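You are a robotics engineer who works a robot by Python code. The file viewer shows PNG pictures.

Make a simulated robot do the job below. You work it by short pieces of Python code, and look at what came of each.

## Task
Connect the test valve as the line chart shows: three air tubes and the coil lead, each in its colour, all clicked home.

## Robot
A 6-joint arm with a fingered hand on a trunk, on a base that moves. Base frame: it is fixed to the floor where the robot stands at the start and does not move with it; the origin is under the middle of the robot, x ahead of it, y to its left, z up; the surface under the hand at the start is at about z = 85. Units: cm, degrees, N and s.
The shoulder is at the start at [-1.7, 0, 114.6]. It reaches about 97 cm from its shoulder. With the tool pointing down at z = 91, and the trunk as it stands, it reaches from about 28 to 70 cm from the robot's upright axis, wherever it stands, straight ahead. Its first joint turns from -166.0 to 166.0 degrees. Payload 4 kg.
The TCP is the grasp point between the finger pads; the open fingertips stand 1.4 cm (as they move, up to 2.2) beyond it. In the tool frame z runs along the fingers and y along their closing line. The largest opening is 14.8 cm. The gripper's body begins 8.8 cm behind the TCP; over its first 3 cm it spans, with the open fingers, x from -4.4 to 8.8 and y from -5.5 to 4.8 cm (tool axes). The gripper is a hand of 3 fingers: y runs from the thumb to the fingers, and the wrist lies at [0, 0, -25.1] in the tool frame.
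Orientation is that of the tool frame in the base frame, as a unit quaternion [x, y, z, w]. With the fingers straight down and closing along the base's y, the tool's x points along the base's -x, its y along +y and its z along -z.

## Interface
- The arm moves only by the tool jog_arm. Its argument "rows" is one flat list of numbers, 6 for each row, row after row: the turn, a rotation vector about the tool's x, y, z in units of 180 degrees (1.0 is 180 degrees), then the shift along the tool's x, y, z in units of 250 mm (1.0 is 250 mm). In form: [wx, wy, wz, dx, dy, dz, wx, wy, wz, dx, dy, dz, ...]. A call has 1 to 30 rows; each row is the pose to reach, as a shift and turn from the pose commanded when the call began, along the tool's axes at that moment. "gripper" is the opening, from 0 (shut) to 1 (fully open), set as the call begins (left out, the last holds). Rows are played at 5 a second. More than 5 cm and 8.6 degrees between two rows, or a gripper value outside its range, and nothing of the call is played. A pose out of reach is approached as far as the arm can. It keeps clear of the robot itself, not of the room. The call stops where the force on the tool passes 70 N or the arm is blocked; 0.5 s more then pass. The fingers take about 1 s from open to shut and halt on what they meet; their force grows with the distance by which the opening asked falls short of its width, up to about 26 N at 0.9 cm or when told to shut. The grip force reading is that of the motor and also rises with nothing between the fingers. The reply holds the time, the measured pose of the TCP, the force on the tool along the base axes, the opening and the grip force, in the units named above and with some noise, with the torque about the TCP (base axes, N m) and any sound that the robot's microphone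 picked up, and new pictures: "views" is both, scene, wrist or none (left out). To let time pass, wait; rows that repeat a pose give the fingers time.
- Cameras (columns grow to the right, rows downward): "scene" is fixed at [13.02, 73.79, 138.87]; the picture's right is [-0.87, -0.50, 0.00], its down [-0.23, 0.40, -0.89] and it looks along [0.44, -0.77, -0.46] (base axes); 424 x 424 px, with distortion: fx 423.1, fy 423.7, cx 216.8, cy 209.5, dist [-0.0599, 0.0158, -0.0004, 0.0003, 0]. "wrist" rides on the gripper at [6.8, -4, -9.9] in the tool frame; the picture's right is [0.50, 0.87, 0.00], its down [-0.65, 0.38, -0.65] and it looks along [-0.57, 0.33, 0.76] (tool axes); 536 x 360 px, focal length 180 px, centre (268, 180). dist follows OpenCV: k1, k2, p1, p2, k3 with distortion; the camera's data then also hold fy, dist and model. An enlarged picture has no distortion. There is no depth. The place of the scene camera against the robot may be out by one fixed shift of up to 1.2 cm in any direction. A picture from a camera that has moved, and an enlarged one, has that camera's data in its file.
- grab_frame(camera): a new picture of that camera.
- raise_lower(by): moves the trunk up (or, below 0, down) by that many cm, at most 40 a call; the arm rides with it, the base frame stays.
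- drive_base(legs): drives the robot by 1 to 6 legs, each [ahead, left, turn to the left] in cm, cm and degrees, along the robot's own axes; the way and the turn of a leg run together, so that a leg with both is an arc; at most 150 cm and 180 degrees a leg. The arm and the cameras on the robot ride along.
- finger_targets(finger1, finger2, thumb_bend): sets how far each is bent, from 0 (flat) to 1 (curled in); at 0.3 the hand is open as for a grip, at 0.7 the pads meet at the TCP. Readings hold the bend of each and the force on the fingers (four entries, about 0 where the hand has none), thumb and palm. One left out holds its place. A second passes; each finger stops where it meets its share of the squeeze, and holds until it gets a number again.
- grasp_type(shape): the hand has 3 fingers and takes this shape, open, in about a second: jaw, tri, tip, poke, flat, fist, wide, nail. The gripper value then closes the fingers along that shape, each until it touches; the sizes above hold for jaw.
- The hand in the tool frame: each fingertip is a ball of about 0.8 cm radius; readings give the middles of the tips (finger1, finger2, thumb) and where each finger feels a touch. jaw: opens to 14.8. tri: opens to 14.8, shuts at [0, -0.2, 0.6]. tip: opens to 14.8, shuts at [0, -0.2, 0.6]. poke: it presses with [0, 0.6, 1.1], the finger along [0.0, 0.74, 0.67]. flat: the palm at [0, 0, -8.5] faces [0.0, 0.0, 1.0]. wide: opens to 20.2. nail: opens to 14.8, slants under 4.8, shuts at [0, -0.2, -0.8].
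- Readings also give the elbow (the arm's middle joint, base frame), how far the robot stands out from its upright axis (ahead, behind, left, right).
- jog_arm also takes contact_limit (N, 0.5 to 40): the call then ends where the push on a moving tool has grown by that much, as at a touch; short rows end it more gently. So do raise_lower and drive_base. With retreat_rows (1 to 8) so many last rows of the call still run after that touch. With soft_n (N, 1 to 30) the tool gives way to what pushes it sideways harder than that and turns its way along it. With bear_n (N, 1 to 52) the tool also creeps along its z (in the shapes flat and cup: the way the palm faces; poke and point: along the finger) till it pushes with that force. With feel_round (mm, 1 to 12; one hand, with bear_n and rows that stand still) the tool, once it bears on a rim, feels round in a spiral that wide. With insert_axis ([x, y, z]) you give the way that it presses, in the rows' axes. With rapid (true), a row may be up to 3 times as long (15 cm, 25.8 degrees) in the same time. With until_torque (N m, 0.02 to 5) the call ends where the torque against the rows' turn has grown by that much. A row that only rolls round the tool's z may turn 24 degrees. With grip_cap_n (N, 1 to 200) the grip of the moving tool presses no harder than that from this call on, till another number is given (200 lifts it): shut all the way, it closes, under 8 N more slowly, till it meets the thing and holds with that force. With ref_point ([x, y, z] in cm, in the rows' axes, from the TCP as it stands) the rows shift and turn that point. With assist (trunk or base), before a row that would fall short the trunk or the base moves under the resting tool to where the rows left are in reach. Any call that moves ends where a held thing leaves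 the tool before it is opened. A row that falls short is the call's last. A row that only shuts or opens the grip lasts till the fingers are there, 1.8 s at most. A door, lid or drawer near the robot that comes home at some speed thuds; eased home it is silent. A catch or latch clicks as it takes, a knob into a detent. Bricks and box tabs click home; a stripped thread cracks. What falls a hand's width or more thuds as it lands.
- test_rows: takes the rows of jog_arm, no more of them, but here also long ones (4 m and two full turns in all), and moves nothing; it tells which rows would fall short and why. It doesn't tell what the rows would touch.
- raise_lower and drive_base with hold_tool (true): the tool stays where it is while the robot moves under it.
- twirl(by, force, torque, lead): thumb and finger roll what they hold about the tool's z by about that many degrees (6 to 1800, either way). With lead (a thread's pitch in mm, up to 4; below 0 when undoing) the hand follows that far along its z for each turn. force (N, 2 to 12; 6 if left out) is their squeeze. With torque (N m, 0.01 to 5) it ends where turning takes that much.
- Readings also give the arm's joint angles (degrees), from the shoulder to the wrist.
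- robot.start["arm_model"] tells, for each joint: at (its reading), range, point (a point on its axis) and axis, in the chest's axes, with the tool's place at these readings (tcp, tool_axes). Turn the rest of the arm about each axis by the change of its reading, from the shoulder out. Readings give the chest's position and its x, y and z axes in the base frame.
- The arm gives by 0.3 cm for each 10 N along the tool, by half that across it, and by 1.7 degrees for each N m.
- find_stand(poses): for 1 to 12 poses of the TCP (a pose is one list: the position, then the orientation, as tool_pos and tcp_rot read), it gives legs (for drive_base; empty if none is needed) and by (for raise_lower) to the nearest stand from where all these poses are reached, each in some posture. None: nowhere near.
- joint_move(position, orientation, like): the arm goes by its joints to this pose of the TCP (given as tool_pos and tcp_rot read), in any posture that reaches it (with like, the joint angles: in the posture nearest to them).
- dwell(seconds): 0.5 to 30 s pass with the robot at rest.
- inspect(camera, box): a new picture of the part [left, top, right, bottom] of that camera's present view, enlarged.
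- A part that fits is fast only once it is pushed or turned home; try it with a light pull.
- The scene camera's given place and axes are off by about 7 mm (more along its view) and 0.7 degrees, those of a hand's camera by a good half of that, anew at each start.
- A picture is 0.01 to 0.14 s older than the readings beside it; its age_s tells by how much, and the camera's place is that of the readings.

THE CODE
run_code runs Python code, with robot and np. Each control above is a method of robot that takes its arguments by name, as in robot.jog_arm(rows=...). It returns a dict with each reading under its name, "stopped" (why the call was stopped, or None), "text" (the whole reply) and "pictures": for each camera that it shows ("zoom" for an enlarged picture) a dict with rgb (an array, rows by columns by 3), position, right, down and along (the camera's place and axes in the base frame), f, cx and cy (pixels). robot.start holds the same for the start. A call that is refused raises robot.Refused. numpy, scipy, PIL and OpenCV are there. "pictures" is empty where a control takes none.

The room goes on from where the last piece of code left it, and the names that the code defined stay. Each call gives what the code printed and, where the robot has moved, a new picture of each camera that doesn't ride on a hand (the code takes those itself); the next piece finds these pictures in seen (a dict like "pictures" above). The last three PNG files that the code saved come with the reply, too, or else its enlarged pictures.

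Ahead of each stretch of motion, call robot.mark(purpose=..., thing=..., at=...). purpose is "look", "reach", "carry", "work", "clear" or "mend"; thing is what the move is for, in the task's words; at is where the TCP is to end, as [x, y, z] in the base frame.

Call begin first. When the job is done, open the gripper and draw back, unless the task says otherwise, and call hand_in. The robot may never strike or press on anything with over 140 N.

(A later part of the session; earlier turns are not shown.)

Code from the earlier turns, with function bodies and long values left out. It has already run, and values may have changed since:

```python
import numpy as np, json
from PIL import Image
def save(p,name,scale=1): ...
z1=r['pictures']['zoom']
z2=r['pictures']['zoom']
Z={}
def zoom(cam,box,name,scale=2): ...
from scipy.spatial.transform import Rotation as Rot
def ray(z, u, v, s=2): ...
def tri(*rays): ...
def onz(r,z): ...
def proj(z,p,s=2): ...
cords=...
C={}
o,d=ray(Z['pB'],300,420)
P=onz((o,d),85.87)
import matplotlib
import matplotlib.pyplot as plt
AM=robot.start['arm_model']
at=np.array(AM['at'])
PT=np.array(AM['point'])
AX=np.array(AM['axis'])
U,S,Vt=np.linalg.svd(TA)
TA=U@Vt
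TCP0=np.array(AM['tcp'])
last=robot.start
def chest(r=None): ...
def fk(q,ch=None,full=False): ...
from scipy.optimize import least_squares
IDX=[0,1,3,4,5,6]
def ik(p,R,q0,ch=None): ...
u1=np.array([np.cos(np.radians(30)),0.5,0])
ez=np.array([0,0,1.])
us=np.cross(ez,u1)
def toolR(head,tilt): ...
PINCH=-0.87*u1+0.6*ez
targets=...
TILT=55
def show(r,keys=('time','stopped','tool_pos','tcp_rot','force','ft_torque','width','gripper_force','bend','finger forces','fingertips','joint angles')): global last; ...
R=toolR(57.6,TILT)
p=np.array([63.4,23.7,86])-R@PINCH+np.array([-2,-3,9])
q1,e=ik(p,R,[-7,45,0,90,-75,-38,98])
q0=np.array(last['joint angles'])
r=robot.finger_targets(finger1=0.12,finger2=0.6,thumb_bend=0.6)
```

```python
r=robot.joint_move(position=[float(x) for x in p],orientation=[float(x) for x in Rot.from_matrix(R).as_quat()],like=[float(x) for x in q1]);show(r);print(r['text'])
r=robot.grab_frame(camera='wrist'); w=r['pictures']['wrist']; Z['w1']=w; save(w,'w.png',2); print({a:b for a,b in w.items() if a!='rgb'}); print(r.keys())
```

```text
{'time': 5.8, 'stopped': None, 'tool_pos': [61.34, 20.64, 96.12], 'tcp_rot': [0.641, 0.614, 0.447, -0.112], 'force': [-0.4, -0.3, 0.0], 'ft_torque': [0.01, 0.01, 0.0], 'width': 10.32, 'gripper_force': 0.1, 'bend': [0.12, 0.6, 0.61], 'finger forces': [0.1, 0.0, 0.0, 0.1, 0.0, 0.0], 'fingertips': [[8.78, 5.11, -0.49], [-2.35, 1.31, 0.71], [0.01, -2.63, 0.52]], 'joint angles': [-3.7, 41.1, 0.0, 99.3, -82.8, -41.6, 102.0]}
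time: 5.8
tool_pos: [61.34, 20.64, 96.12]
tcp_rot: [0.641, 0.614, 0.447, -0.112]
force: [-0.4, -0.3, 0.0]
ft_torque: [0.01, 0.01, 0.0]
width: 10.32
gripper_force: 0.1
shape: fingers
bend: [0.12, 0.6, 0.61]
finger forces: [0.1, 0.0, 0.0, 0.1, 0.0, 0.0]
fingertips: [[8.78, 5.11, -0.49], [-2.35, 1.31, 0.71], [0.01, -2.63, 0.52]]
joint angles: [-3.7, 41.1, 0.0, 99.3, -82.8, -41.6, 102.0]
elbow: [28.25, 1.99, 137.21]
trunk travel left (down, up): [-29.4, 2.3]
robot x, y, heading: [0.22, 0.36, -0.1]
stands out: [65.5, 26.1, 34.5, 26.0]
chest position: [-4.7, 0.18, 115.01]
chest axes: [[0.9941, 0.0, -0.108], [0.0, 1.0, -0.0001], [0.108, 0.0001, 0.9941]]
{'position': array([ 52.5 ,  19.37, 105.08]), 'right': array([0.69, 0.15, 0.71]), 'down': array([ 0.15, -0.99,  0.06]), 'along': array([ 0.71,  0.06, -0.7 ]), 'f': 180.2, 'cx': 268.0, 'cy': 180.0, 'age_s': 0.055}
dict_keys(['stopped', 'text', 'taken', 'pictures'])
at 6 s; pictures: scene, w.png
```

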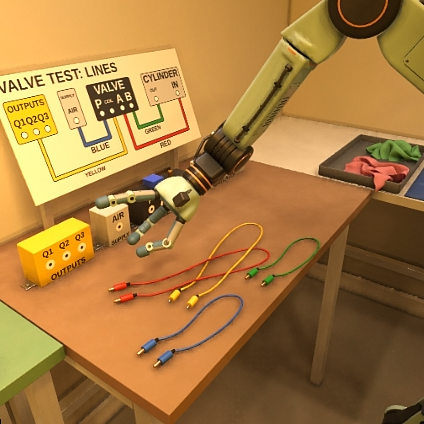

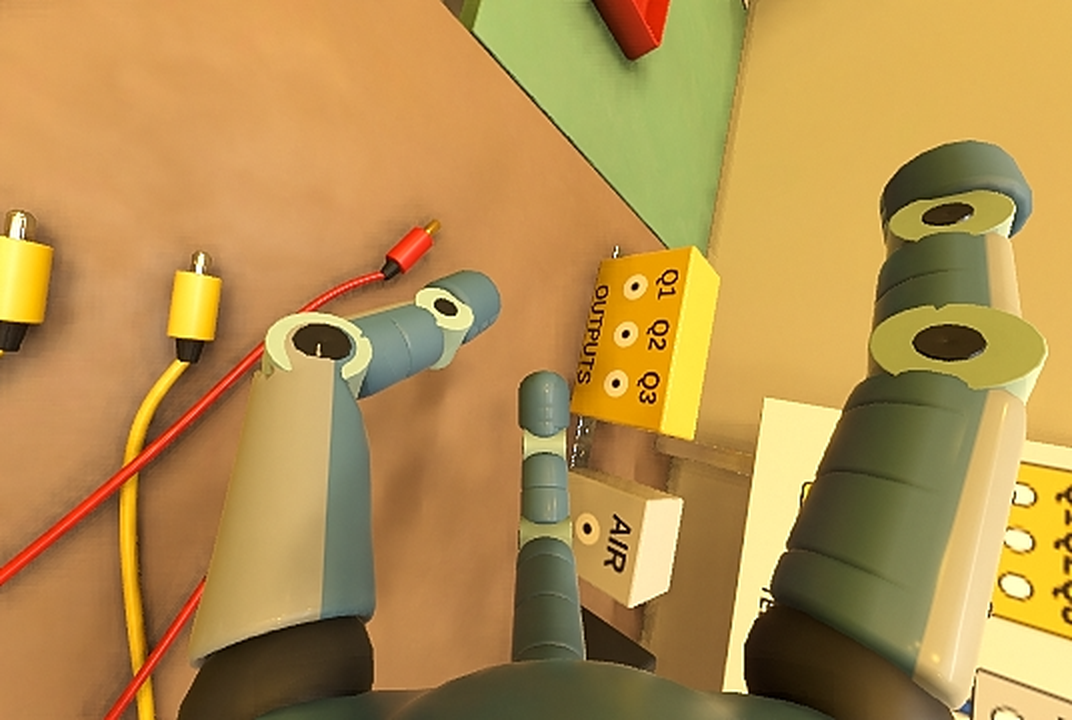

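```python
import cv2
SOCK={'Q1':[77.79,29.17,89.29],'Q2':[77.38,25.17,89.28],'Q3':[76.97,21.18,89.26],'AIR':[75.89,10.16,89.26],'A':[73.95,-10.45,89.18],'B':[73.51,-14.99,89.15],'OUT':[72.21,-28.58,89.07],'IN':[71.01,-41.75,88.97]}
SOCK={k:np.array(v) for k,v in SOCK.items()}
SOCK['COIL']=2*SOCK['A']-SOCK['B'];SOCK['P']=3*SOCK['A']-2*SOCK['B']
def finddot(z,uv,rad):
    g=cv2.cvtColor(np.array(z['rgb']).astype(np.uint8),cv2.COLOR_RGB2GRAY).astype(float)
    u,v=uv;H,W=g.shape
    x0,x1,y0,y1=int(max(0,u-rad)),int(min(W,u+rad+1)),int(max(0,v-rad)),int(min(H,v+rad+1))
    if x1-x0<4 or y1-y0<4: return None
    s=g[y0:y1,x0:x1];hi=np.percentile(s,95);lo=s.min();th=(hi+lo)/2
    n,lab,st,ce=cv2.connectedComponentsWithStats((s<th).astype(np.uint8))
    best=None
    for i in range(1,n):
        x,y,w_,h_,a=st[i]
        if x==0 or y==0 or x+w_==s.shape[1] or y+h_==s.shape[0] or a<6: continue
        if a/(w_*h_)<0.55: continue
        d=np.hypot(ce[i][0]+x0-u,ce[i][1]+y0-v)
        if best is None or d<best[0]: best=(d,i,a)
    if best is None: return None
    m=cv2.dilate((lab==best[1]).astype(np.uint8),np.ones((3,3),np.uint8))>0
    wt=np.clip((hi-s)/(hi-lo)*1.6-0.3,0,1)*m
    yy,xx=np.mgrid[y0:y1,x0:x1]
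    return np.array([(wt*xx).sum()/wt.sum(),(wt*yy).sum()/wt.sum()]),wt.sum()
def wzoom(cam,center,name,half=45,sv=False):
    # zoom around a pixel of the plain view
    W,H=(536,360) if cam=='wrist' else (424,424)
    hw=half;hh=half*H/W
    u=min(max(center[0],hw),W-hw);v=min(max(center[1],hh),H-hh)
    r=robot.inspect(camera=cam,box=[int(round(u-hw)),int(round(v-hh)),int(round(u+hw)),int(round(v+hh))])
    z=r['pictures']['zoom'];z['cam']=cam;Z[name]=z
    if sv: save(z,name+'.png',2)
    return z
OBS=[]  # (cam, view id, picture, point name, uv)
for n in ['sQ','sV','sC']: Z[n]['cam']='scene'
for n in ['wS','wC','wP']: Z[n]['cam']='wrist'
for k,ns in {'Q1':['sQ','wS'],'Q2':['sQ','wS'],'Q3':['sQ','wS'],'AIR':['sV','wS'],'P':['sV'],'COIL':['sV'],'A':['sV','wS'],'B':['sV','wS','wC','sC'],'OUT':['sC','wC'],'IN':['sC','wC']}.items():
    for n in ns:
        z=Z[n];pr=proj(z,SOCK[k],1);d=finddot(z,pr,14)
        print(k,n,pr,d)
        if d: OBS.append((z['cam'],'s' if z['cam']=='scene' else 'w0',z,k,d[0]))
for k in ['Q1','Q2','Q3','AIR']:
    z=wzoom('wrist',proj(w,SOCK[k],1),'t');pr=proj(z,SOCK[k],1);d=finddot(z,pr,45);print(k,pr,d,z['f'],z['position'],z['along'].round(4).tolist())
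    if d: OBS.append(('wrist','w1',z,k,d[0]))
wzoom('wrist',(207,127),'w1r2',sv=True)
wzoom('wrist',(98,153),'w1y1',sv=True)
wzoom('wrist',(250,175),'w1tips',half=70,sv=True)
```

```text
Q1 sQ [168.02 276.57] (array([167.95, 277.32]), np.float64(157.29396984924622))
Q1 wS [467.71 234.37] (array([468.54, 234.59]), np.float64(19.65))
Q2 sQ [244.21 235.54] (array([244.24, 235.92]), np.float64(142.4777777777778))
Q2 wS [441.7  224.55] (array([442.27, 224.72]), np.float64(22.41578947368421))
Q3 sQ [315.44 197.4 ] (array([315.49, 197.16]), np.float64(129.93814432989691))
Q3 wS [414.67 214.24] (array([414.97, 214.51]), np.float64(24.22538860103627))
AIR sV [103.96 260.9 ] (array([104.13, 260.81]), np.float64(100.0238578680203))
AIR wS [333.65 184.22] (array([333.59, 184.03]), np.float64(33.73108808290156))
P sV [245.51 183.28] (array([240.75, 186.61]), np.float64(79.02135922330098))
COIL sV [295.69 156.34] (array([290.92, 159.39]), np.float64(61.86411483253589))
A sV [342.96 130.95] (array([343.29, 130.96]), np.float64(65.85829383886255))
A wS [152.26 116.73] (array([152.47, 116.19]), np.float64(49.80696517412936))
B sV [387.57 106.99] (array([387.62, 106.87]), np.float64(60.658373205741626))
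B wS [106.12  99.33] (array([106.39,  98.94]), np.float64(53.72277227722772))
B wC [513.38 246.75] (array([513.74, 246.36]), np.float64(67.892))
B sC [ 33.79 318.51] (array([ 34.  , 318.56]), np.float64(96.03714285714287))
OUT sC [184.06 237.46] (array([183.83, 237.12]), np.float64(74.59484536082473))
OUT wC [338.7  181.17] (array([338.57, 180.85]), np.float64(86.97692307692307))
IN sC [308.1  170.25] (array([307.93, 169.76]), np.float64(61.18518518518519))
IN wC [135.61 105.2 ] (array([135.77, 104.86]), np.float64(117.45116279069768))
Q1 [269.94 181.33] (array([282.69, 211.5 ]), np.float64(413.0418604651162)) 1073.2 [ 52.5   19.37 105.08] [0.7069, 0.0629, -0.7045]
Q2 [266.2  180.22] (array([278.4 , 212.53]), np.float64(426.78021390374334)) 1063.5 [ 52.5   19.37 105.08] [0.7069, 0.0629, -0.7045]
Q3 [267.13 180.81] None 1063.5 [ 52.5   19.37 105.08] [0.7069, 0.0629, -0.7045]
AIR [268.1  181.07] None 1073.2 [ 52.5   19.37 105.08] [0.7069, 0.0629, -0.7045]
at 6 s; pictures: w1r2.png, w1y1.png, w1tips.png
```

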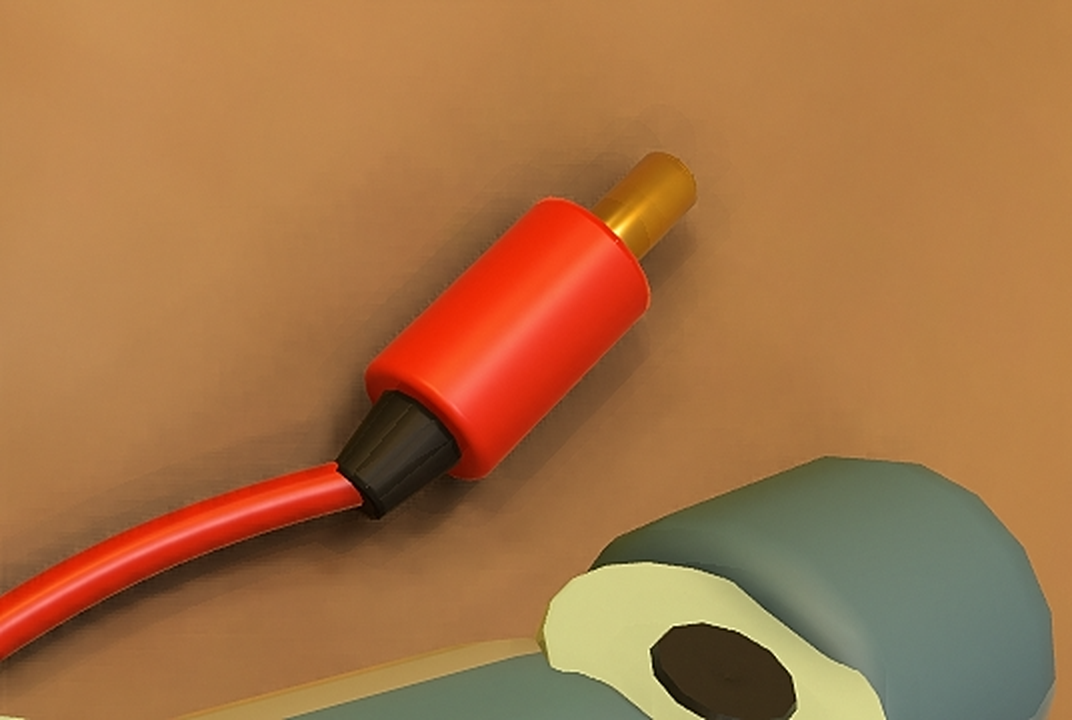

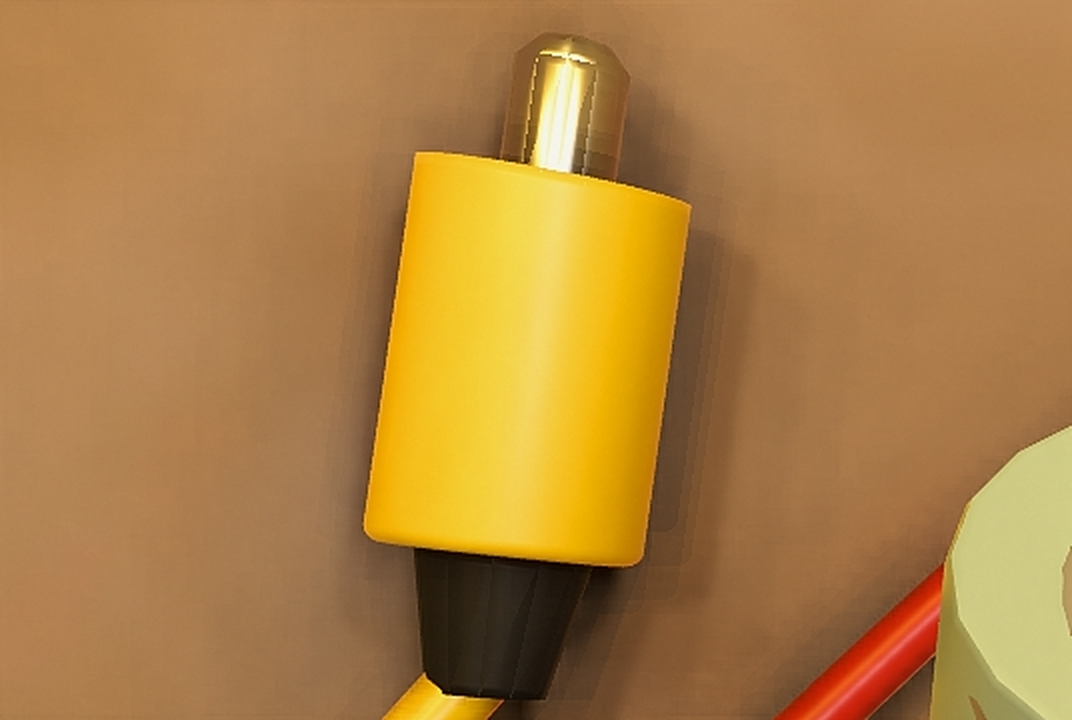

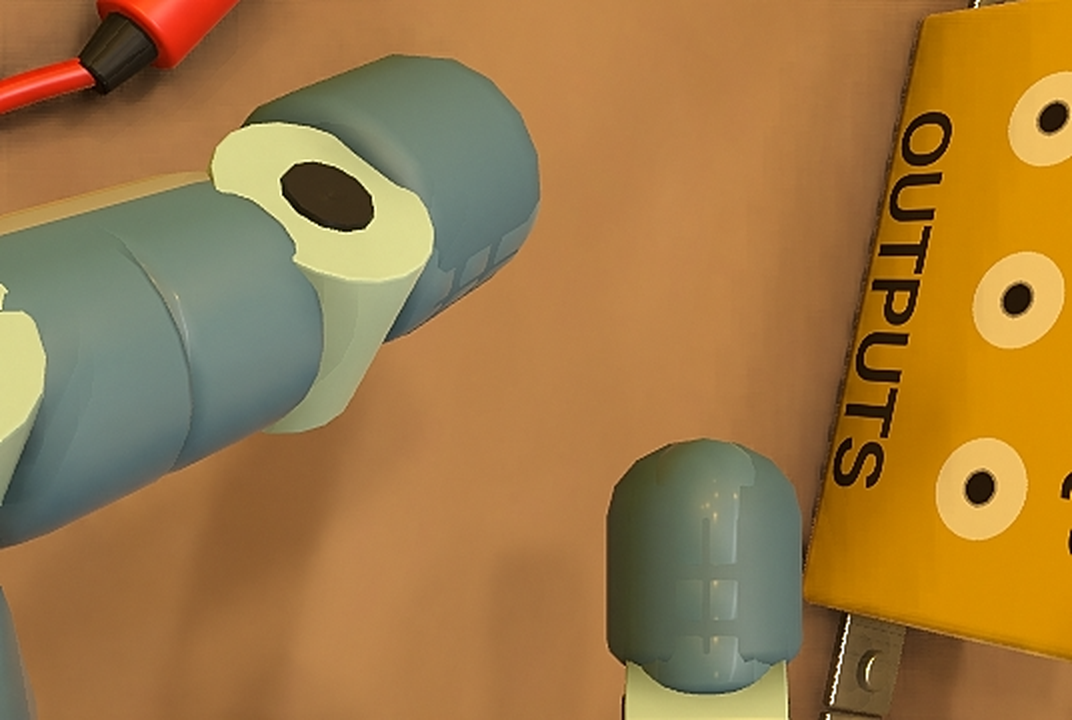

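```python
for k in ['Q3','AIR']:
    z=wzoom('wrist',proj(w,SOCK[k],1)+np.array([2,5.5]),'t');pr=proj(z,SOCK[k],1)+np.array([12,33]);d=finddot(z,pr,45);print(k,pr,d)
    if d: OBS.append(('wrist','w1',z,k,d[0]))
def pose(r=None):
    r=r or last
    return np.array(r['tool_pos'],float),Rot.from_quat(r['tcp_rot']).as_matrix()
def camR(z):
    A=np.c_[z['right'],z['down'],z['along']];U,S,Vt=np.linalg.svd(A);return U@Vt
tp,tR=pose()
print('mount now',tR.T@(w['position']-tp),(tR.T@camR(w)).round(4).tolist())
tp0,tR0=pose(robot.start);print('mount start',tR0.T@(Z['wS']['position']-tp0),(tR0.T@camR(Z['wS'])).round(4).tolist())
def sphere_outline(z,c,r,n=60):
    o=np.array(z['position']);d=c-o;D=np.linalg.norm(d);d=d/D
    a=np.cross(d,[0.3,0.2,1]);a/=np.linalg.norm(a);b=np.cross(d,a)
    rr=r*np.sqrt(1-(r/D)**2);cc=c-d*r*r/D
    return np.array([proj(z,cc+rr*(a*np.cos(t)+b*np.sin(t))) for t in np.linspace(0,2*np.pi,n)])
def overlay(z,name,polys=(),pts=()):
    im=np.array(Image.fromarray(np.array(z['rgb']).astype(np.uint8)).resize((z['rgb'].shape[1]*2,z['rgb'].shape[0]*2),Image.LANCZOS))
    for P in polys: cv2.polylines(im,[np.round(np.array(P)*8).astype(np.int32)],False,(255,0,255),1,cv2.LINE_AA,3)
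    for q in pts: cv2.drawMarker(im,tuple(int(round(x)) for x in q),(0,255,255),cv2.MARKER_CROSS,9,1)
    Image.fromarray(im).save(name)
tips=[tp+tR@np.array(t) for t in [[8.78,5.11,-0.49],[-2.32,1.34,0.63],[0,-2.66,0.6]]]
z=wzoom('scene',(135,225),'s1tips',half=38)
overlay(z,'o1.png',[sphere_outline(z,t,0.8) for t in tips],[proj(z,t) for t in tips])
z=Z['w1tips'];overlay(z,'o2.png',[sphere_outline(z,t,0.8) for t in tips[1:]],[proj(z,t) for t in tips[1:]])
z=wzoom('wrist',(475,110),'w1f1',half=70);overlay(z,'o3.png',[sphere_outline(z,t,0.8) for t in tips[:1]],[proj(z,t) for t in tips[:1]])
```

```text
Q3 [267.27 181.12] (array([267.48, 183.74]), np.float64(458.8863387978142))
AIR [268.3  181.62] (array([265.3 , 190.47]), np.float64(624.16))
mount now [ 6.85 -3.93 -9.88] [[0.4986, -0.6568, -0.5656], [0.8668, 0.3758, 0.3277], [-0.0027, -0.6537, 0.7567]]
mount start [  6.92  -4.09 -10.05] [[0.4996, -0.6553, -0.5666], [0.8663, 0.3777, 0.327], [-0.0003, -0.6542, 0.7563]]
at 6 s; pictures: o1.png, o2.png, o3.png
```

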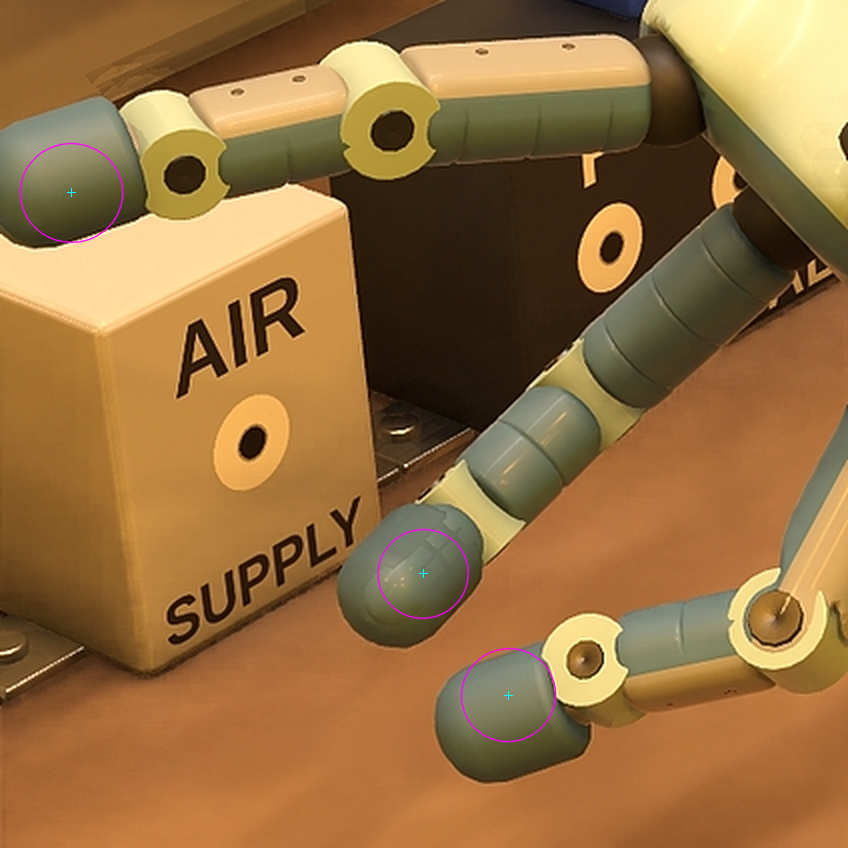

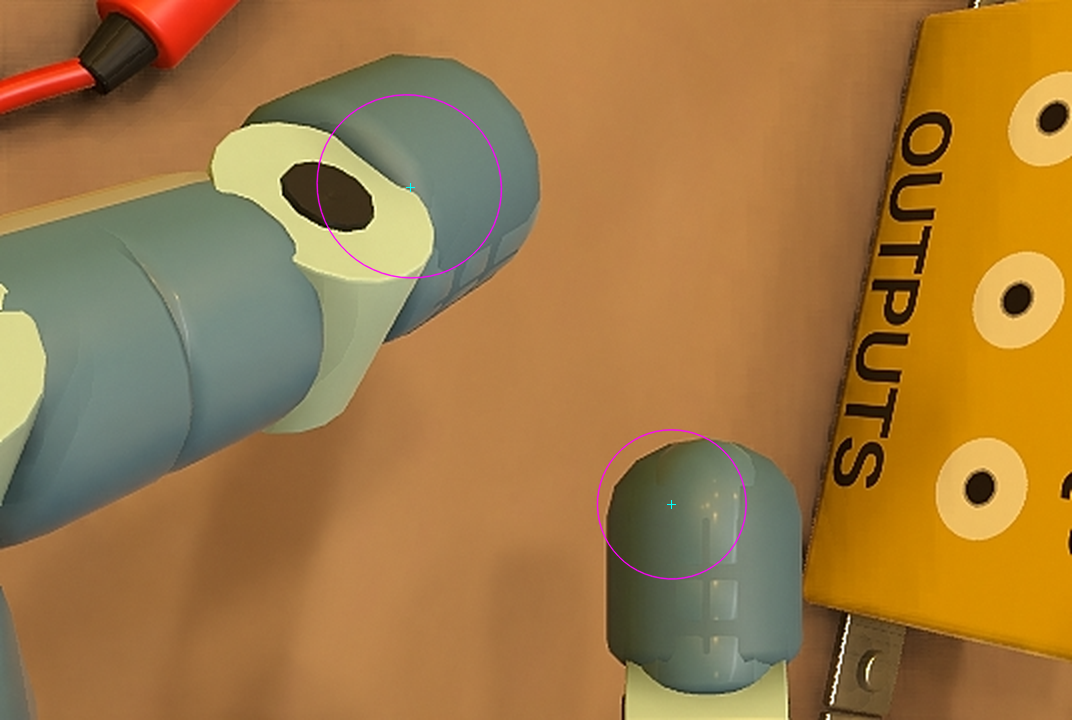

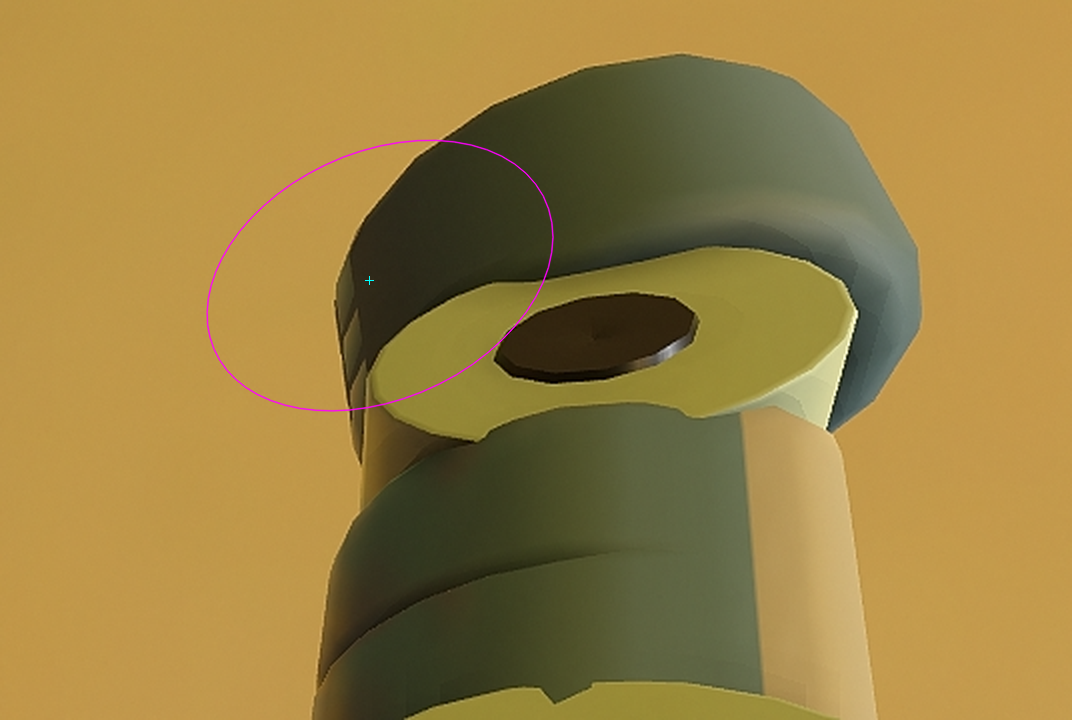

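```python
def colormask(z,col):
    a=cv2.resize(np.array(z['rgb']).astype(np.float32),None,fx=2,fy=2,interpolation=cv2.INTER_CUBIC)
    R_,G_,B_=a[...,0],a[...,1],a[...,2]
    if col=='red': m=((R_-G_)/(R_+G_+1)>0.45)&(R_>70)
    elif col=='yel': m=((G_-B_)>112)&(R_>170)&(G_/(R_+1)>0.62)
    elif col=='grn': m=((G_-R_)>8)&((G_-B_)>30)
    elif col=='blu': m=((B_-R_)>5)&((B_-G_)>0)
    return m.astype(np.uint8)
def projN(z,P,s=2):
    q=np.asarray(P)-z['position'];w_=q@z['along']
    return np.c_[(z['cx']+z['f']*(q@z['right'])/w_+0.5)*s-0.5,(z['cy']+z['f']*(q@z['down'])/w_+0.5)*s-0.5]
TH=np.linspace(0,2*np.pi,48,endpoint=False)
def rings(c,d,prof):
    a=np.cross(d,[0.01,0.02,1]);a/=np.linalg.norm(a);b=np.cross(d,a)
    circ=np.outer(np.cos(TH),a)+np.outer(np.sin(TH),b)
    return np.vstack([c+d*s+r*circ for s,r in prof])
RB,LB=0.72,2.6
def bodyprof(rb=None,lb=None):
    rb=rb or RB;lb=lb or LB
    return [(lb/2,rb-0.03),(lb/2-0.04,rb),(-lb/2+0.1,rb),(-lb/2,rb-0.08)]
from scipy.spatial import ConvexHull
def hull(z,P):
    uv=projN(z,P);h=ConvexHull(uv);return uv[h.vertices],h.equations
def sdist(eq,pts): return (pts@eq[:,:2].T+eq[:,2]).max(1)
def edgepts(z,col,c,d,n=120):
    m=colormask(z,col)
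    scale=2*z['f']/((c-z['position'])@z['along'])
    k=max(3,int(0.55*scale)|1)
    mo=cv2.morphologyEx(cv2.morphologyEx(m,cv2.MORPH_CLOSE,np.ones((5,5),np.uint8)),cv2.MORPH_OPEN,cv2.getStructuringElement(cv2.MORPH_ELLIPSE,(5,5)))
    cs,_=cv2.findContours(mo,cv2.RETR_EXTERNAL,cv2.CHAIN_APPROX_NONE)
    u=projN(z,[c])[0]
    cs=[q for q in cs if cv2.contourArea(q)>0.35*scale**2]
    q=max(cs,key=lambda q:cv2.pointPolygonTest(q,(float(u[0]),float(u[1])),True))[:,0,:].astype(float)
    q=q[np.linalg.norm(q-u,axis=1)<2.6*scale*1.3]
    # keep only points on the convex outline
    eq=ConvexHull(q).equations
    q=q[sdist(eq,q)>-max(1.5,0.025*scale)]
    q=q[np.linspace(0,len(q)-1,min(n,len(q))).astype(int)]
    return q
def dirv(h,pch=0): return np.array([np.cos(np.radians(h))*np.cos(np.radians(pch)),np.sin(np.radians(h))*np.cos(np.radians(pch)),np.sin(np.radians(pch))])
def corr(z,x,extra=None):
    # camera corrected by x: shift (cam axes), turn (cam axes, deg)
    Rc=camR(z);o=dict(z);o['position']=np.array(z['position'])+Rc@x[:3];R2=Rc@Rot.from_rotvec(np.radians(x[3:6])).as_matrix()
    if extra is not None:
        o['position']=o['position']+extra[:3];R2=Rot.from_rotvec(np.radians(extra[3:6])).as_matrix()@R2
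    o['right'],o['down'],o['along']=R2.T;return o
PL={'r1':[63.7,24.26,57.6],'r2':[60.34,26.33,57.1],'y1':[52.6,21.1,91],'y2':[48.55,20.85,91],'g1':[42.6,6.75,78],'g2':[38.7,7.46,77.5],'b1':[48.86,34.15,78],'b2':[44.93,34.86,77.5]}
COL={'r':'red','y':'yel','g':'grn','b':'blu'}
for n in ['pB','pRY','pG']: Z[n]['cam']='scene'
EOBS=[]
wzoom('wrist',(20,150),'w1y2')
for k,vs in {'r1':[('pRY','s'),('wP','w0')],'r2':[('pRY','s'),('wP','w0'),('w1r2','w1')],'y1':[('pRY','s'),('wP','w0'),('w1y1','w1')],'y2':[('pRY','s'),('wP','w0')],'g1':[('pG','s'),('wP','w0')],'g2':[('pG','s'),('wP','w0')],'b1':[('pB','s')],'b2':[('pB','s')]}.items():
    for n,vid in vs:
        c=np.r_[PL[k][:2],85.87];q=edgepts(Z[n],COL[k[0]],c,dirv(PL[k][2]),50);EOBS.append((Z[n]['cam'],vid,Z[n],k,q));print(k,n,len(q))
SN=['Q1','Q2','Q3','AIR','P','COIL','A','B','OUT','IN']
def BA(verbose=True,x0=None):
    global XS,XW,XV,SOCKC,PLC,ZP,RB,LB,BAX
    vids=sorted({o[1] for o in OBS+EOBS if o[0]=='wrist'});pn=sorted({o[3] for o in EOBS})
    def unpack(x):
        xs,xw=x[:6],x[6:12];i=12
        xv={v:x[i+6*j:i+6*j+6] for j,v in enumerate(vids)};i+=6*len(vids)
        x0_,ang,zs=x[i:i+3];i+=3
        S={k:np.array([x0_+np.tan(np.radians(ang))*x[i+j],x[i+j],zs]) for j,k in enumerate(SN)};i+=10
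        zp,rb,lb=x[i:i+3];i+=3
        P={k:x[i+3*j:i+3*j+3] for j,k in enumerate(pn)}
        return xs,xw,xv,S,zp,rb,lb,P,ang
    def f(x):
        xs,xw,xv,S,zp,rb,lb,P,ang=unpack(x);res=[xs[:3]/0.8,xs[3:]/0.7,xw[:3]/0.4,xw[3:]/0.4]
        for v in vids: res+= [xv[v][:3]/0.07,xv[v][3:]/0.08]
        def cz(cam,vid,z): return corr(z,xs) if cam=='scene' else corr(z,xw,xv[vid])
        for cam,vid,z,k,uv in OBS: res.append((projN(cz(cam,vid,z),[S[k]],1)[0]-uv)/0.5)
        for cam,vid,z,k,q in EOBS:
            _,eq=hull(cz(cam,vid,z),rings(np.r_[P[k][:2],zp],dirv(P[k][2]),bodyprof(rb,lb)))
            e=sdist(eq,q)+0.5;res.append(np.sign(e)*np.sqrt(2*np.log1p((e/2)**2))*0.45)
        return np.concatenate(res)
    x=np.r_[XS,XW,np.concatenate([XV.get(v,np.zeros(6)) for v in vids]),74.95,5.46,89.2,[SOCK[k][1] for k in SN],85.87,RB,LB,np.concatenate([PL[k] for k in pn])]
    s=least_squares(f,x,x_scale=0.1,diff_step=None,max_nfev=60)
    XS,XW,XV,SOCKC,ZP,RB,LB,PLC,ang=unpack(s.x)
    sd=np.sqrt(np.diag(np.linalg.inv(s.jac.T@s.jac)));u=unpack(sd)
    print('cost',s.cost,'n',len(s.fun));print('scene',XS,u[0]);print('wrist',XW,u[1]);print('views',XV);print('ang',ang,u[8],'zp',ZP,u[4],'rb,lb',RB,LB)
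    print({k:v.round(2).tolist() for k,v in SOCKC.items()});print({k:v.round(2).tolist() for k,v in PLC.items()})
    return ang
XS=np.zeros(6);XW=np.array([-0.37,0,0,0,0,0.]);XV={}
import time;t=time.time();ANG=BA();print(time.time()-t)
def cz(z,vid=None): return corr(z,XS) if z['cam']=='scene' else corr(z,XW,XV.get(vid))
for j,(cam,vid,z,k,q) in enumerate([e for e in EOBS if e[1]=='w1']):
    hp,_=hull(cz(z,vid),rings(np.r_[PLC[k][:2],ZP],dirv(PLC[k][2]),bodyprof()));overlay(z,'o%d.png'%j,[np.vstack([hp,hp[:1]])],q)
z=Z['s1tips'];c=cz(z);overlay(z,'o3.png',[sphere_outline(c,t,1.05) for t in tips],[proj(c,t) for t in tips])
```

```text
r1 pRY 50
r1 wP 50
r2 pRY 50
r2 wP 50
r2 w1r2 50
y1 pRY 50
y1 wP 50
y1 w1y1 50
y2 pRY 50
y2 wP 50
g1 pG 50
g1 wP 50
g2 pG 50
g2 wP 50
b1 pB 50
b2 pB 50
cost 50.753228484804886 n 872
scene [ 0.17 -0.    0.53  0.25  0.22  0.1 ] [0.41 0.31 0.34 0.08 0.2  0.08]
wrist [-0.35 -0.3  -0.13 -0.19 -0.06 -0.25] [0.19 0.13 0.35 0.09 0.13 0.15]
views {'w0': array([ 0.  , -0.01,  0.  ,  0.  , -0.02, -0.04]), 'w1': array([-0.  ,  0.01, -0.  , -0.02, -0.03,  0.04])}
ang 5.667552649059893 0.21458357855715435 zp 86.01145593383154 0.32749680983103385 rb,lb 0.6333061375899257 2.404108671587482
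{'Q1': [77.43, 28.47, 89.58], 'Q2': [77.03, 24.47, 89.58], 'Q3': [76.63, 20.46, 89.58], 'AIR': [75.54, 9.45, 89.58], 'P': [74.45, -1.55, 89.58], 'COIL': [74.0, -6.05, 89.58], 'A': [73.5, -11.07, 89.58], 'B': [73.05, -15.57, 89.58], 'OUT': [71.71, -29.07, 89.58], 'IN': [70.42, -42.07, 89.58]}
{'b1': [48.71, 33.49, 79.13], 'b2': [44.83, 34.21, 79.03], 'g1': [42.49, 6.06, 79.58], 'g2': [38.6, 6.75, 79.71], 'r1': [63.63, 23.47, 58.77], 'r2': [60.24, 25.55, 58.67], 'y1': [52.54, 20.42, 93.0], 'y2': [48.54, 20.17, 93.42]}
14.415102243423462
at 6 s; pictures: o0.png, o1.png, o3.png
```

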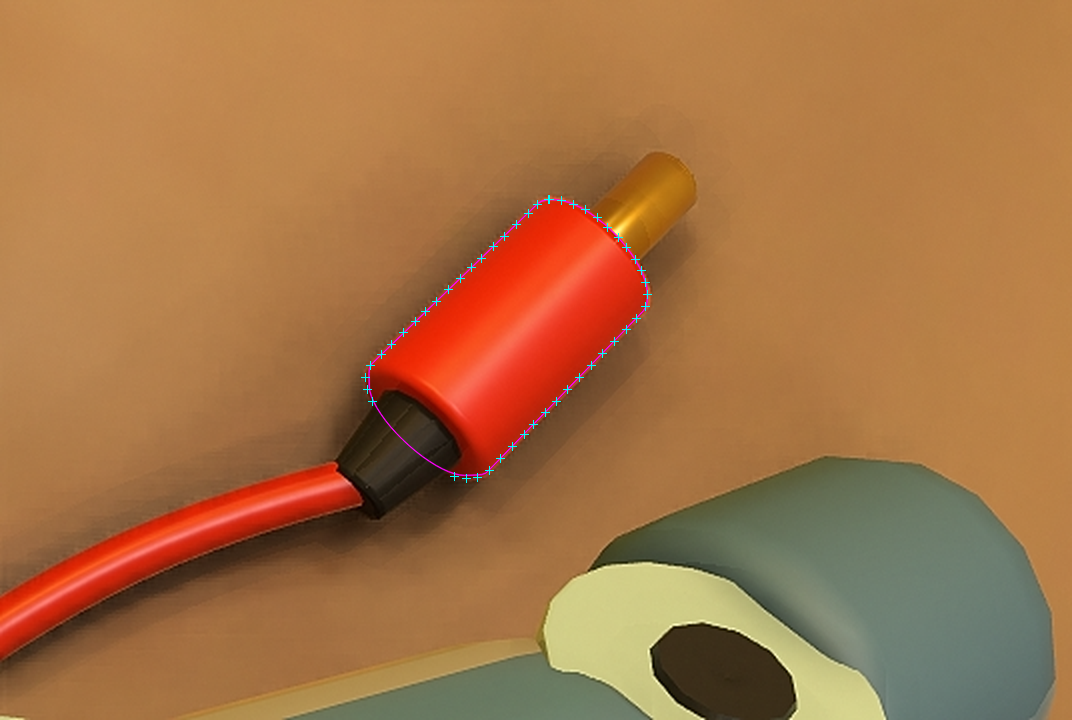

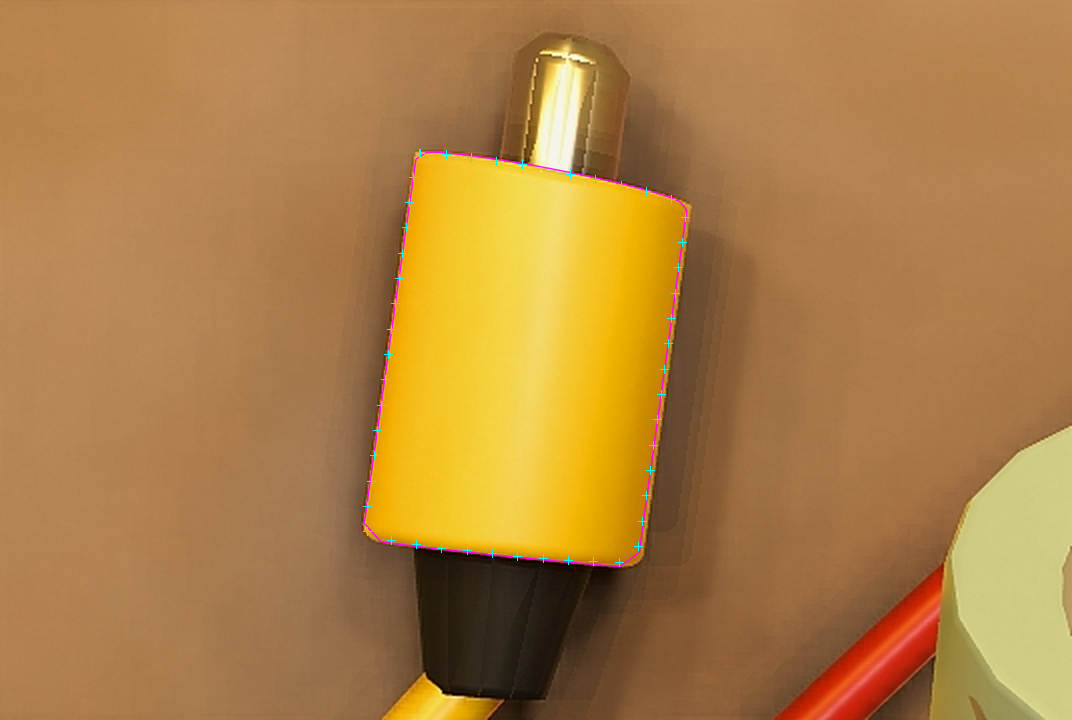

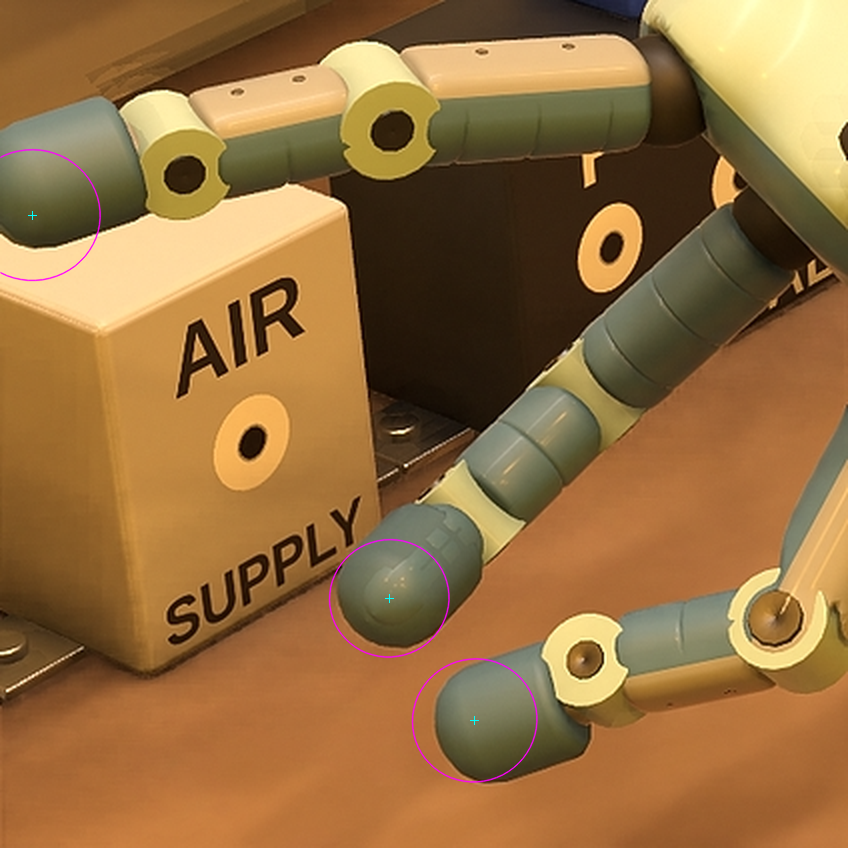

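```python
MP=np.array([6.84,-3.95,-9.9]);MR=np.c_[[0.5,0.866,0],[-0.655,0.378,-0.6542],[-0.5665,0.327,0.7563]];U,S,Vt=np.linalg.svd(MR);MR=U@Vt
PINCH=-0.835*u1+0.6*ez
def toolfrom(z,vid=None):
    c=corr(z,np.zeros(6),XV.get(vid));Rt=camR(c)@MR.T;return c['position']-Rt@MP,Rt
def rows_from(poses,base):
    p0,R0=base;rows=[];pp,Rp=p0,R0
    for p_,R_ in poses:
        assert np.linalg.norm(p_-pp)<4.95 and np.degrees(Rot.from_matrix(Rp.T@R_).magnitude())<8.5,(np.linalg.norm(p_-pp),np.degrees(Rot.from_matrix(Rp.T@R_).magnitude()))
        rows+=list(Rot.from_matrix(R0.T@R_).as_rotvec()/np.pi)+list(R0.T@(p_-p0)/25);pp,Rp=p_,R_
    return [float(x) for x in rows]
def ease(n):
    s=np.arange(1,n+1)/n;return s-np.sin(2*np.pi*s)/(2*np.pi)*0.7
def line(a,b,n,e=True):
    rv=Rot.from_matrix(a[1].T@b[1]).as_rotvec();S=ease(n) if e else np.arange(1,n+1)/n
    return [(a[0]+(b[0]-a[0])*s,a[1]@Rot.from_rotvec(rv*s).as_matrix()) for s in S]
def go(poses,base,**kw):
    r=robot.jog_arm(rows=rows_from(poses,base),**kw);show(r);return r
def wview(name):
    r=robot.grab_frame(camera='wrist');w=r['pictures']['wrist'];w['cam']='wrist';Z[name]=w;return w
def graspT(pl,z,back=0.45):
    R=toolR(pl[2],TILT);return np.r_[pl[:2],z]-dirv(pl[2])*back-R@PINCH,R
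Z['w1']['cam']='wrist'
base=toolfrom(Z['w1'],'w1');print(base[0])
T=graspT(PLC['r1'],ZP+0.15+2.4);print(T[0])
robot.mark(purpose='reach',thing='red air tube, first plug',at=[float(x) for x in graspT(PLC['r1'],ZP+0.15)[0]])
r=go(line(base,T,6),base)
w=wview('w2');save(w,'w.png',2);print(toolfrom(w)[0])
z=wzoom('wrist',proj(cz(w),np.r_[PLC['r1'][:2],ZP],1),'w2r1',sv=True)
z=wzoom('scene',(125,282),'s2',half=35,sv=True)
```

```text
[61.37 20.68 96.14]
[63.39 23.07 89.59]
{'time': 7.3, 'stopped': None, 'tool_pos': [63.41, 22.99, 89.61], 'tcp_rot': [0.633, 0.621, 0.448, -0.112], 'force': [-0.3, 0.3, -0.1], 'ft_torque': [0.01, -0.01, 0.03], 'width': 10.32, 'gripper_force': 0.0, 'bend': [0.12, 0.6, 0.61], 'finger forces': [0.0, 0.1, 0.0, 0.0, 0.0, 0.1], 'fingertips': [[8.78, 5.11, -0.49], [-2.35, 1.31, 0.71], [0.01, -2.63, 0.52]], 'joint angles': [-5.8, 51.4, 0.0, 91.5, -78.8, -41.2, 97.4]}
extra {"joints allow a turn about the tool's z of": [70.0, -270.0]}
[63.34 23.13 89.53]
at 7 s; pictures: scene, w.png, w2r1.png, s2.png
```

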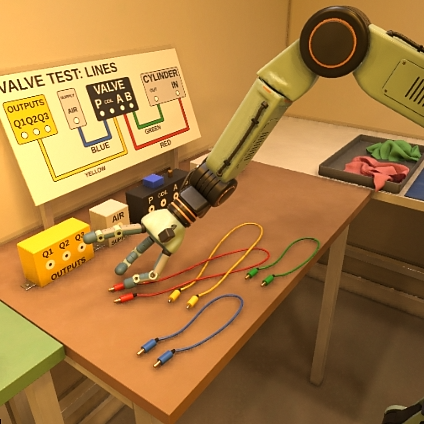

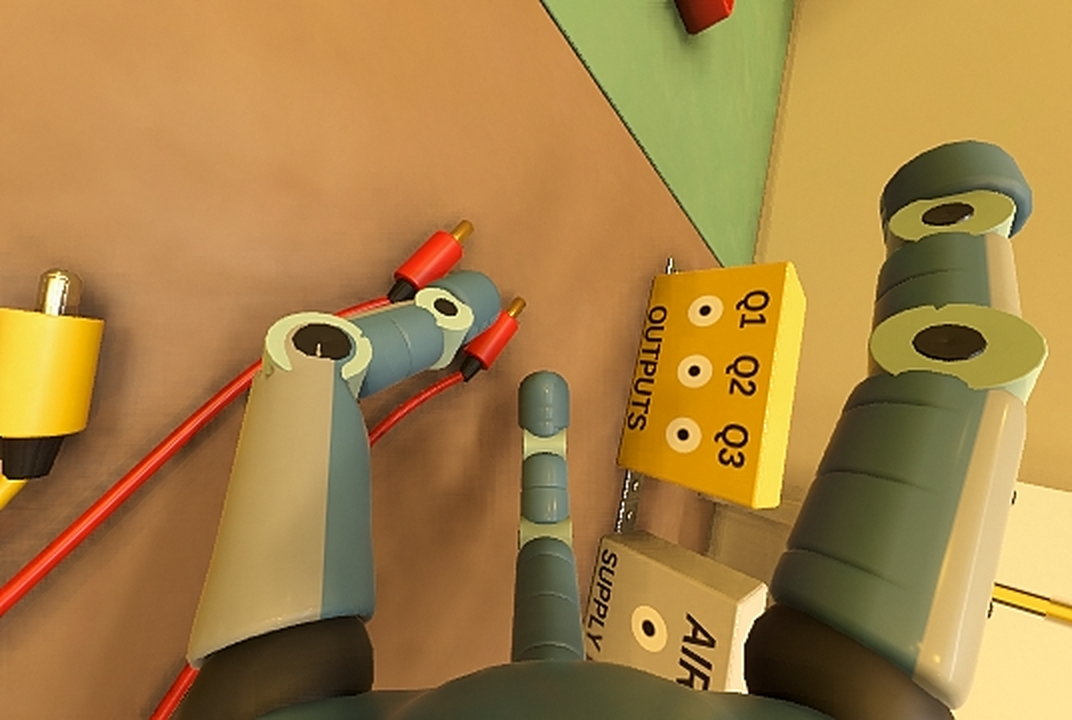

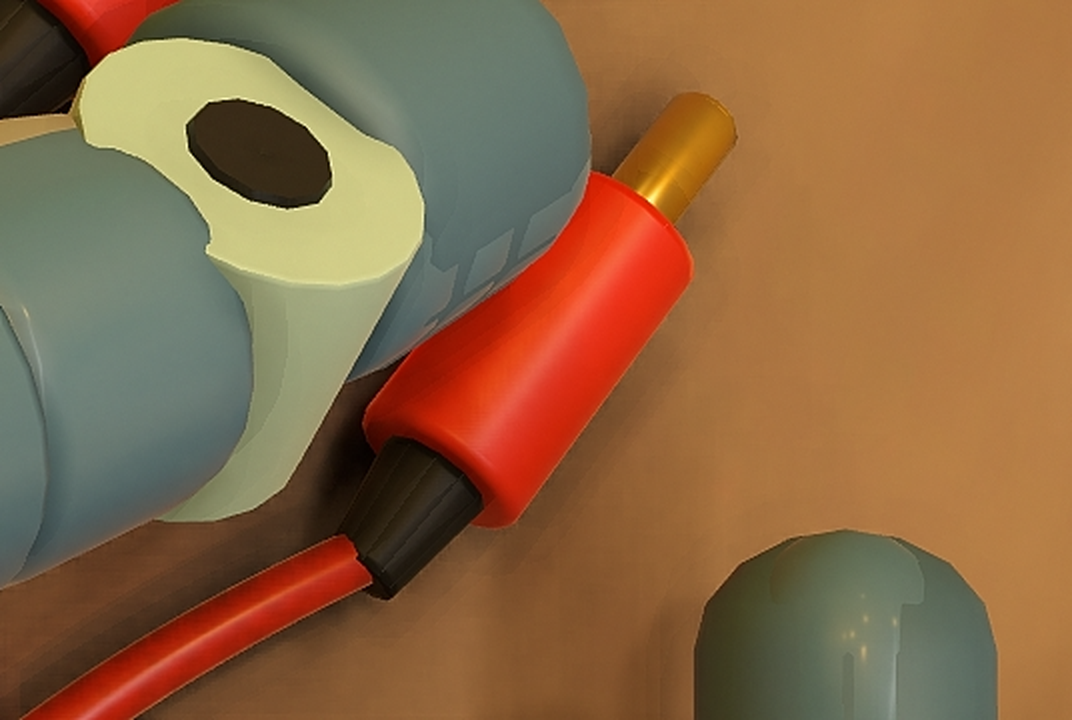

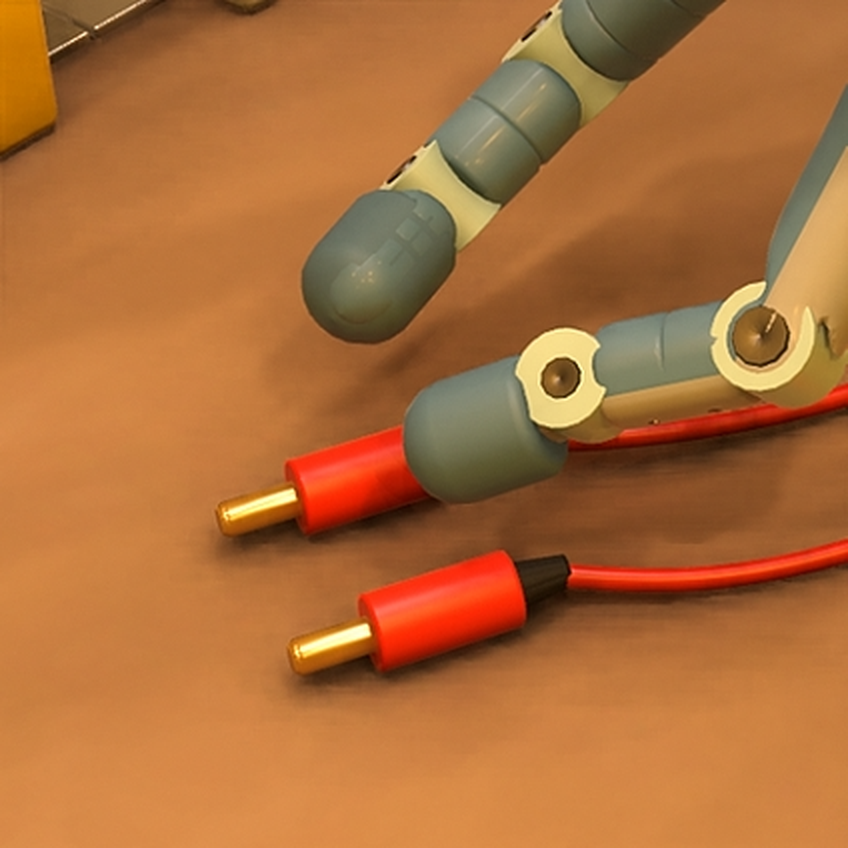

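```python
def addsock(w,vid,names,sv=False):
    for k in names:
        u=proj(cz(w),SOCKC[k],1)
        if not(5<u[0]<531 and 5<u[1]<355): print(k,'out');continue
        z=wzoom('wrist',u,'t');c=cz(z);pr=proj(c,SOCKC[k],1);sc=c['f']/((SOCKC[k]-c['position'])@c['along'])
        d=finddot(z,pr,0.75*sc)
        print(k,pr,d,round(sc,1))
        if d and np.linalg.norm(d[0]-pr)<0.45*sc: OBS.append(('wrist',vid,z,k,d[0]))
addsock(w,'w2',['Q1','Q2','Q3','AIR'])
for k in ['r1','r2']:
    c=np.r_[PLC[k][:2],ZP];z=wzoom('wrist',proj(cz(w),c,1),'w2'+k);q=edgepts(z,'red',c,dirv(PLC[k][2]),80)
    _,eq=hull(cz(z),rings(c,dirv(PLC[k][2]),bodyprof()));e=sdist(eq,q);print(np.percentile(e,[0,10,50,90,100]))
    EOBS.append(('wrist','w2',z,k,q[np.abs(e)<12][::2]))
PL.update({k:list(v) for k,v in PLC.items()})
ANG=BA()
tp,tR=toolfrom(w,'w2')
for nm,uv,uv2 in [('hub2',(445,306),(560,377)),('hub1',(323,341),(762,337))]:
    P,e=tri(ray(cz(w,'w2'),*uv),ray(cz(Z['s2']),*uv2));print(nm,tR.T@(P-tp),e,P)
    o,d=ray(cz(w,'w2'),*uv);o=tR.T@(o-tp);d=tR.T@d;print('  on x=0.95',o+d*(0.95-o[0])/d[0])
tips=[tp+tR@np.array(t) for t in [[8.78,5.11,-0.49],[-2.32,1.34,0.63],[0,-2.66,0.6]]];print(tips)
z=Z['s2'];c=cz(z);overlay(z,'o1.png',[sphere_outline(c,t,0.8) for t in tips[1:]],[proj(c,t) for t in tips[1:]])
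z=wzoom('wrist',(250,175),'t',half=70);c=cz(z,'w2');overlay(z,'o2.png',[sphere_outline(c,t,0.8) for t in tips[1:]],[proj(c,t) for t in tips[1:]])
```

```text
Q1 [266.86 178.98] (array([265.05, 175.16]), np.float64(763.0051282051282)) 46.3
Q2 [270.06 180.36] (array([268.7 , 176.72]), np.float64(821.632183908046)) 47.5
Q3 [265.69 179.04] (array([264.77, 175.77]), np.float64(888.1288888888889)) 48.7
AIR [269.08 179.07] (array([269.25, 177.84]), np.float64(1274.3827956989248)) 51.9
[-12.47 -11.77  -9.14  15.52  16.06]
[-60.9  -15.48   8.6   17.72  18.6 ]
cost 54.215434366299405 n 929
scene [ 0.1  -0.07  0.55  0.22  0.27  0.09] [0.4  0.3  0.31 0.08 0.19 0.07]
wrist [-0.32 -0.25 -0.13 -0.16 -0.06 -0.18] [0.17 0.11 0.35 0.08 0.12 0.14]
views {'w0': array([ 0.  , -0.01,  0.  , -0.01, -0.03, -0.02]), 'w1': array([-0.04,  0.04,  0.  , -0.04, -0.01,  0.05]), 'w2': array([ 0.03, -0.03, -0.01,  0.06, -0.02, -0.03])}
ang 5.7068485674661655 0.2017026092060021 zp 86.05791129004827 0.3136582950621397 rb,lb 0.6331825318061018 2.4096894980948056
{'Q1': [77.41, 28.46, 89.61], 'Q2': [77.01, 24.46, 89.61], 'Q3': [76.61, 20.46, 89.61], 'AIR': [75.51, 9.46, 89.61], 'P': [74.41, -1.54, 89.61], 'COIL': [73.96, -6.04, 89.61], 'A': [73.46, -11.05, 89.61], 'B': [73.01, -15.55, 89.61], 'OUT': [71.66, -29.04, 89.61], 'IN': [70.36, -42.02, 89.61]}
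{'b1': [48.72, 33.5, 79.12], 'b2': [44.84, 34.21, 79.01], 'g1': [42.48, 6.08, 79.56], 'g2': [38.59, 6.77, 79.69], 'r1': [63.61, 23.48, 58.53], 'r2': [60.23, 25.54, 58.65], 'y1': [52.53, 20.43, 92.99], 'y2': [48.53, 20.19, 93.37]}
hub2 [ 1.26 -3.85 -1.73] [0.04, 0.04] [59.01 23.55 89.81]
  on x=0.95 [ 0.95 -3.86 -1.31]
hub1 [ 1.35 -5.74 -4.55] [0.0, 0.0] [56.11 22.02 90.69]
  on x=0.95 [ 0.95 -5.84 -4.17]
[array([66.18, 27.72, 98.14]), array([65.24, 21.69, 88.08]), array([61.28, 24.07, 88.08])]
at 7 s; pictures: o1.png, o2.png
```

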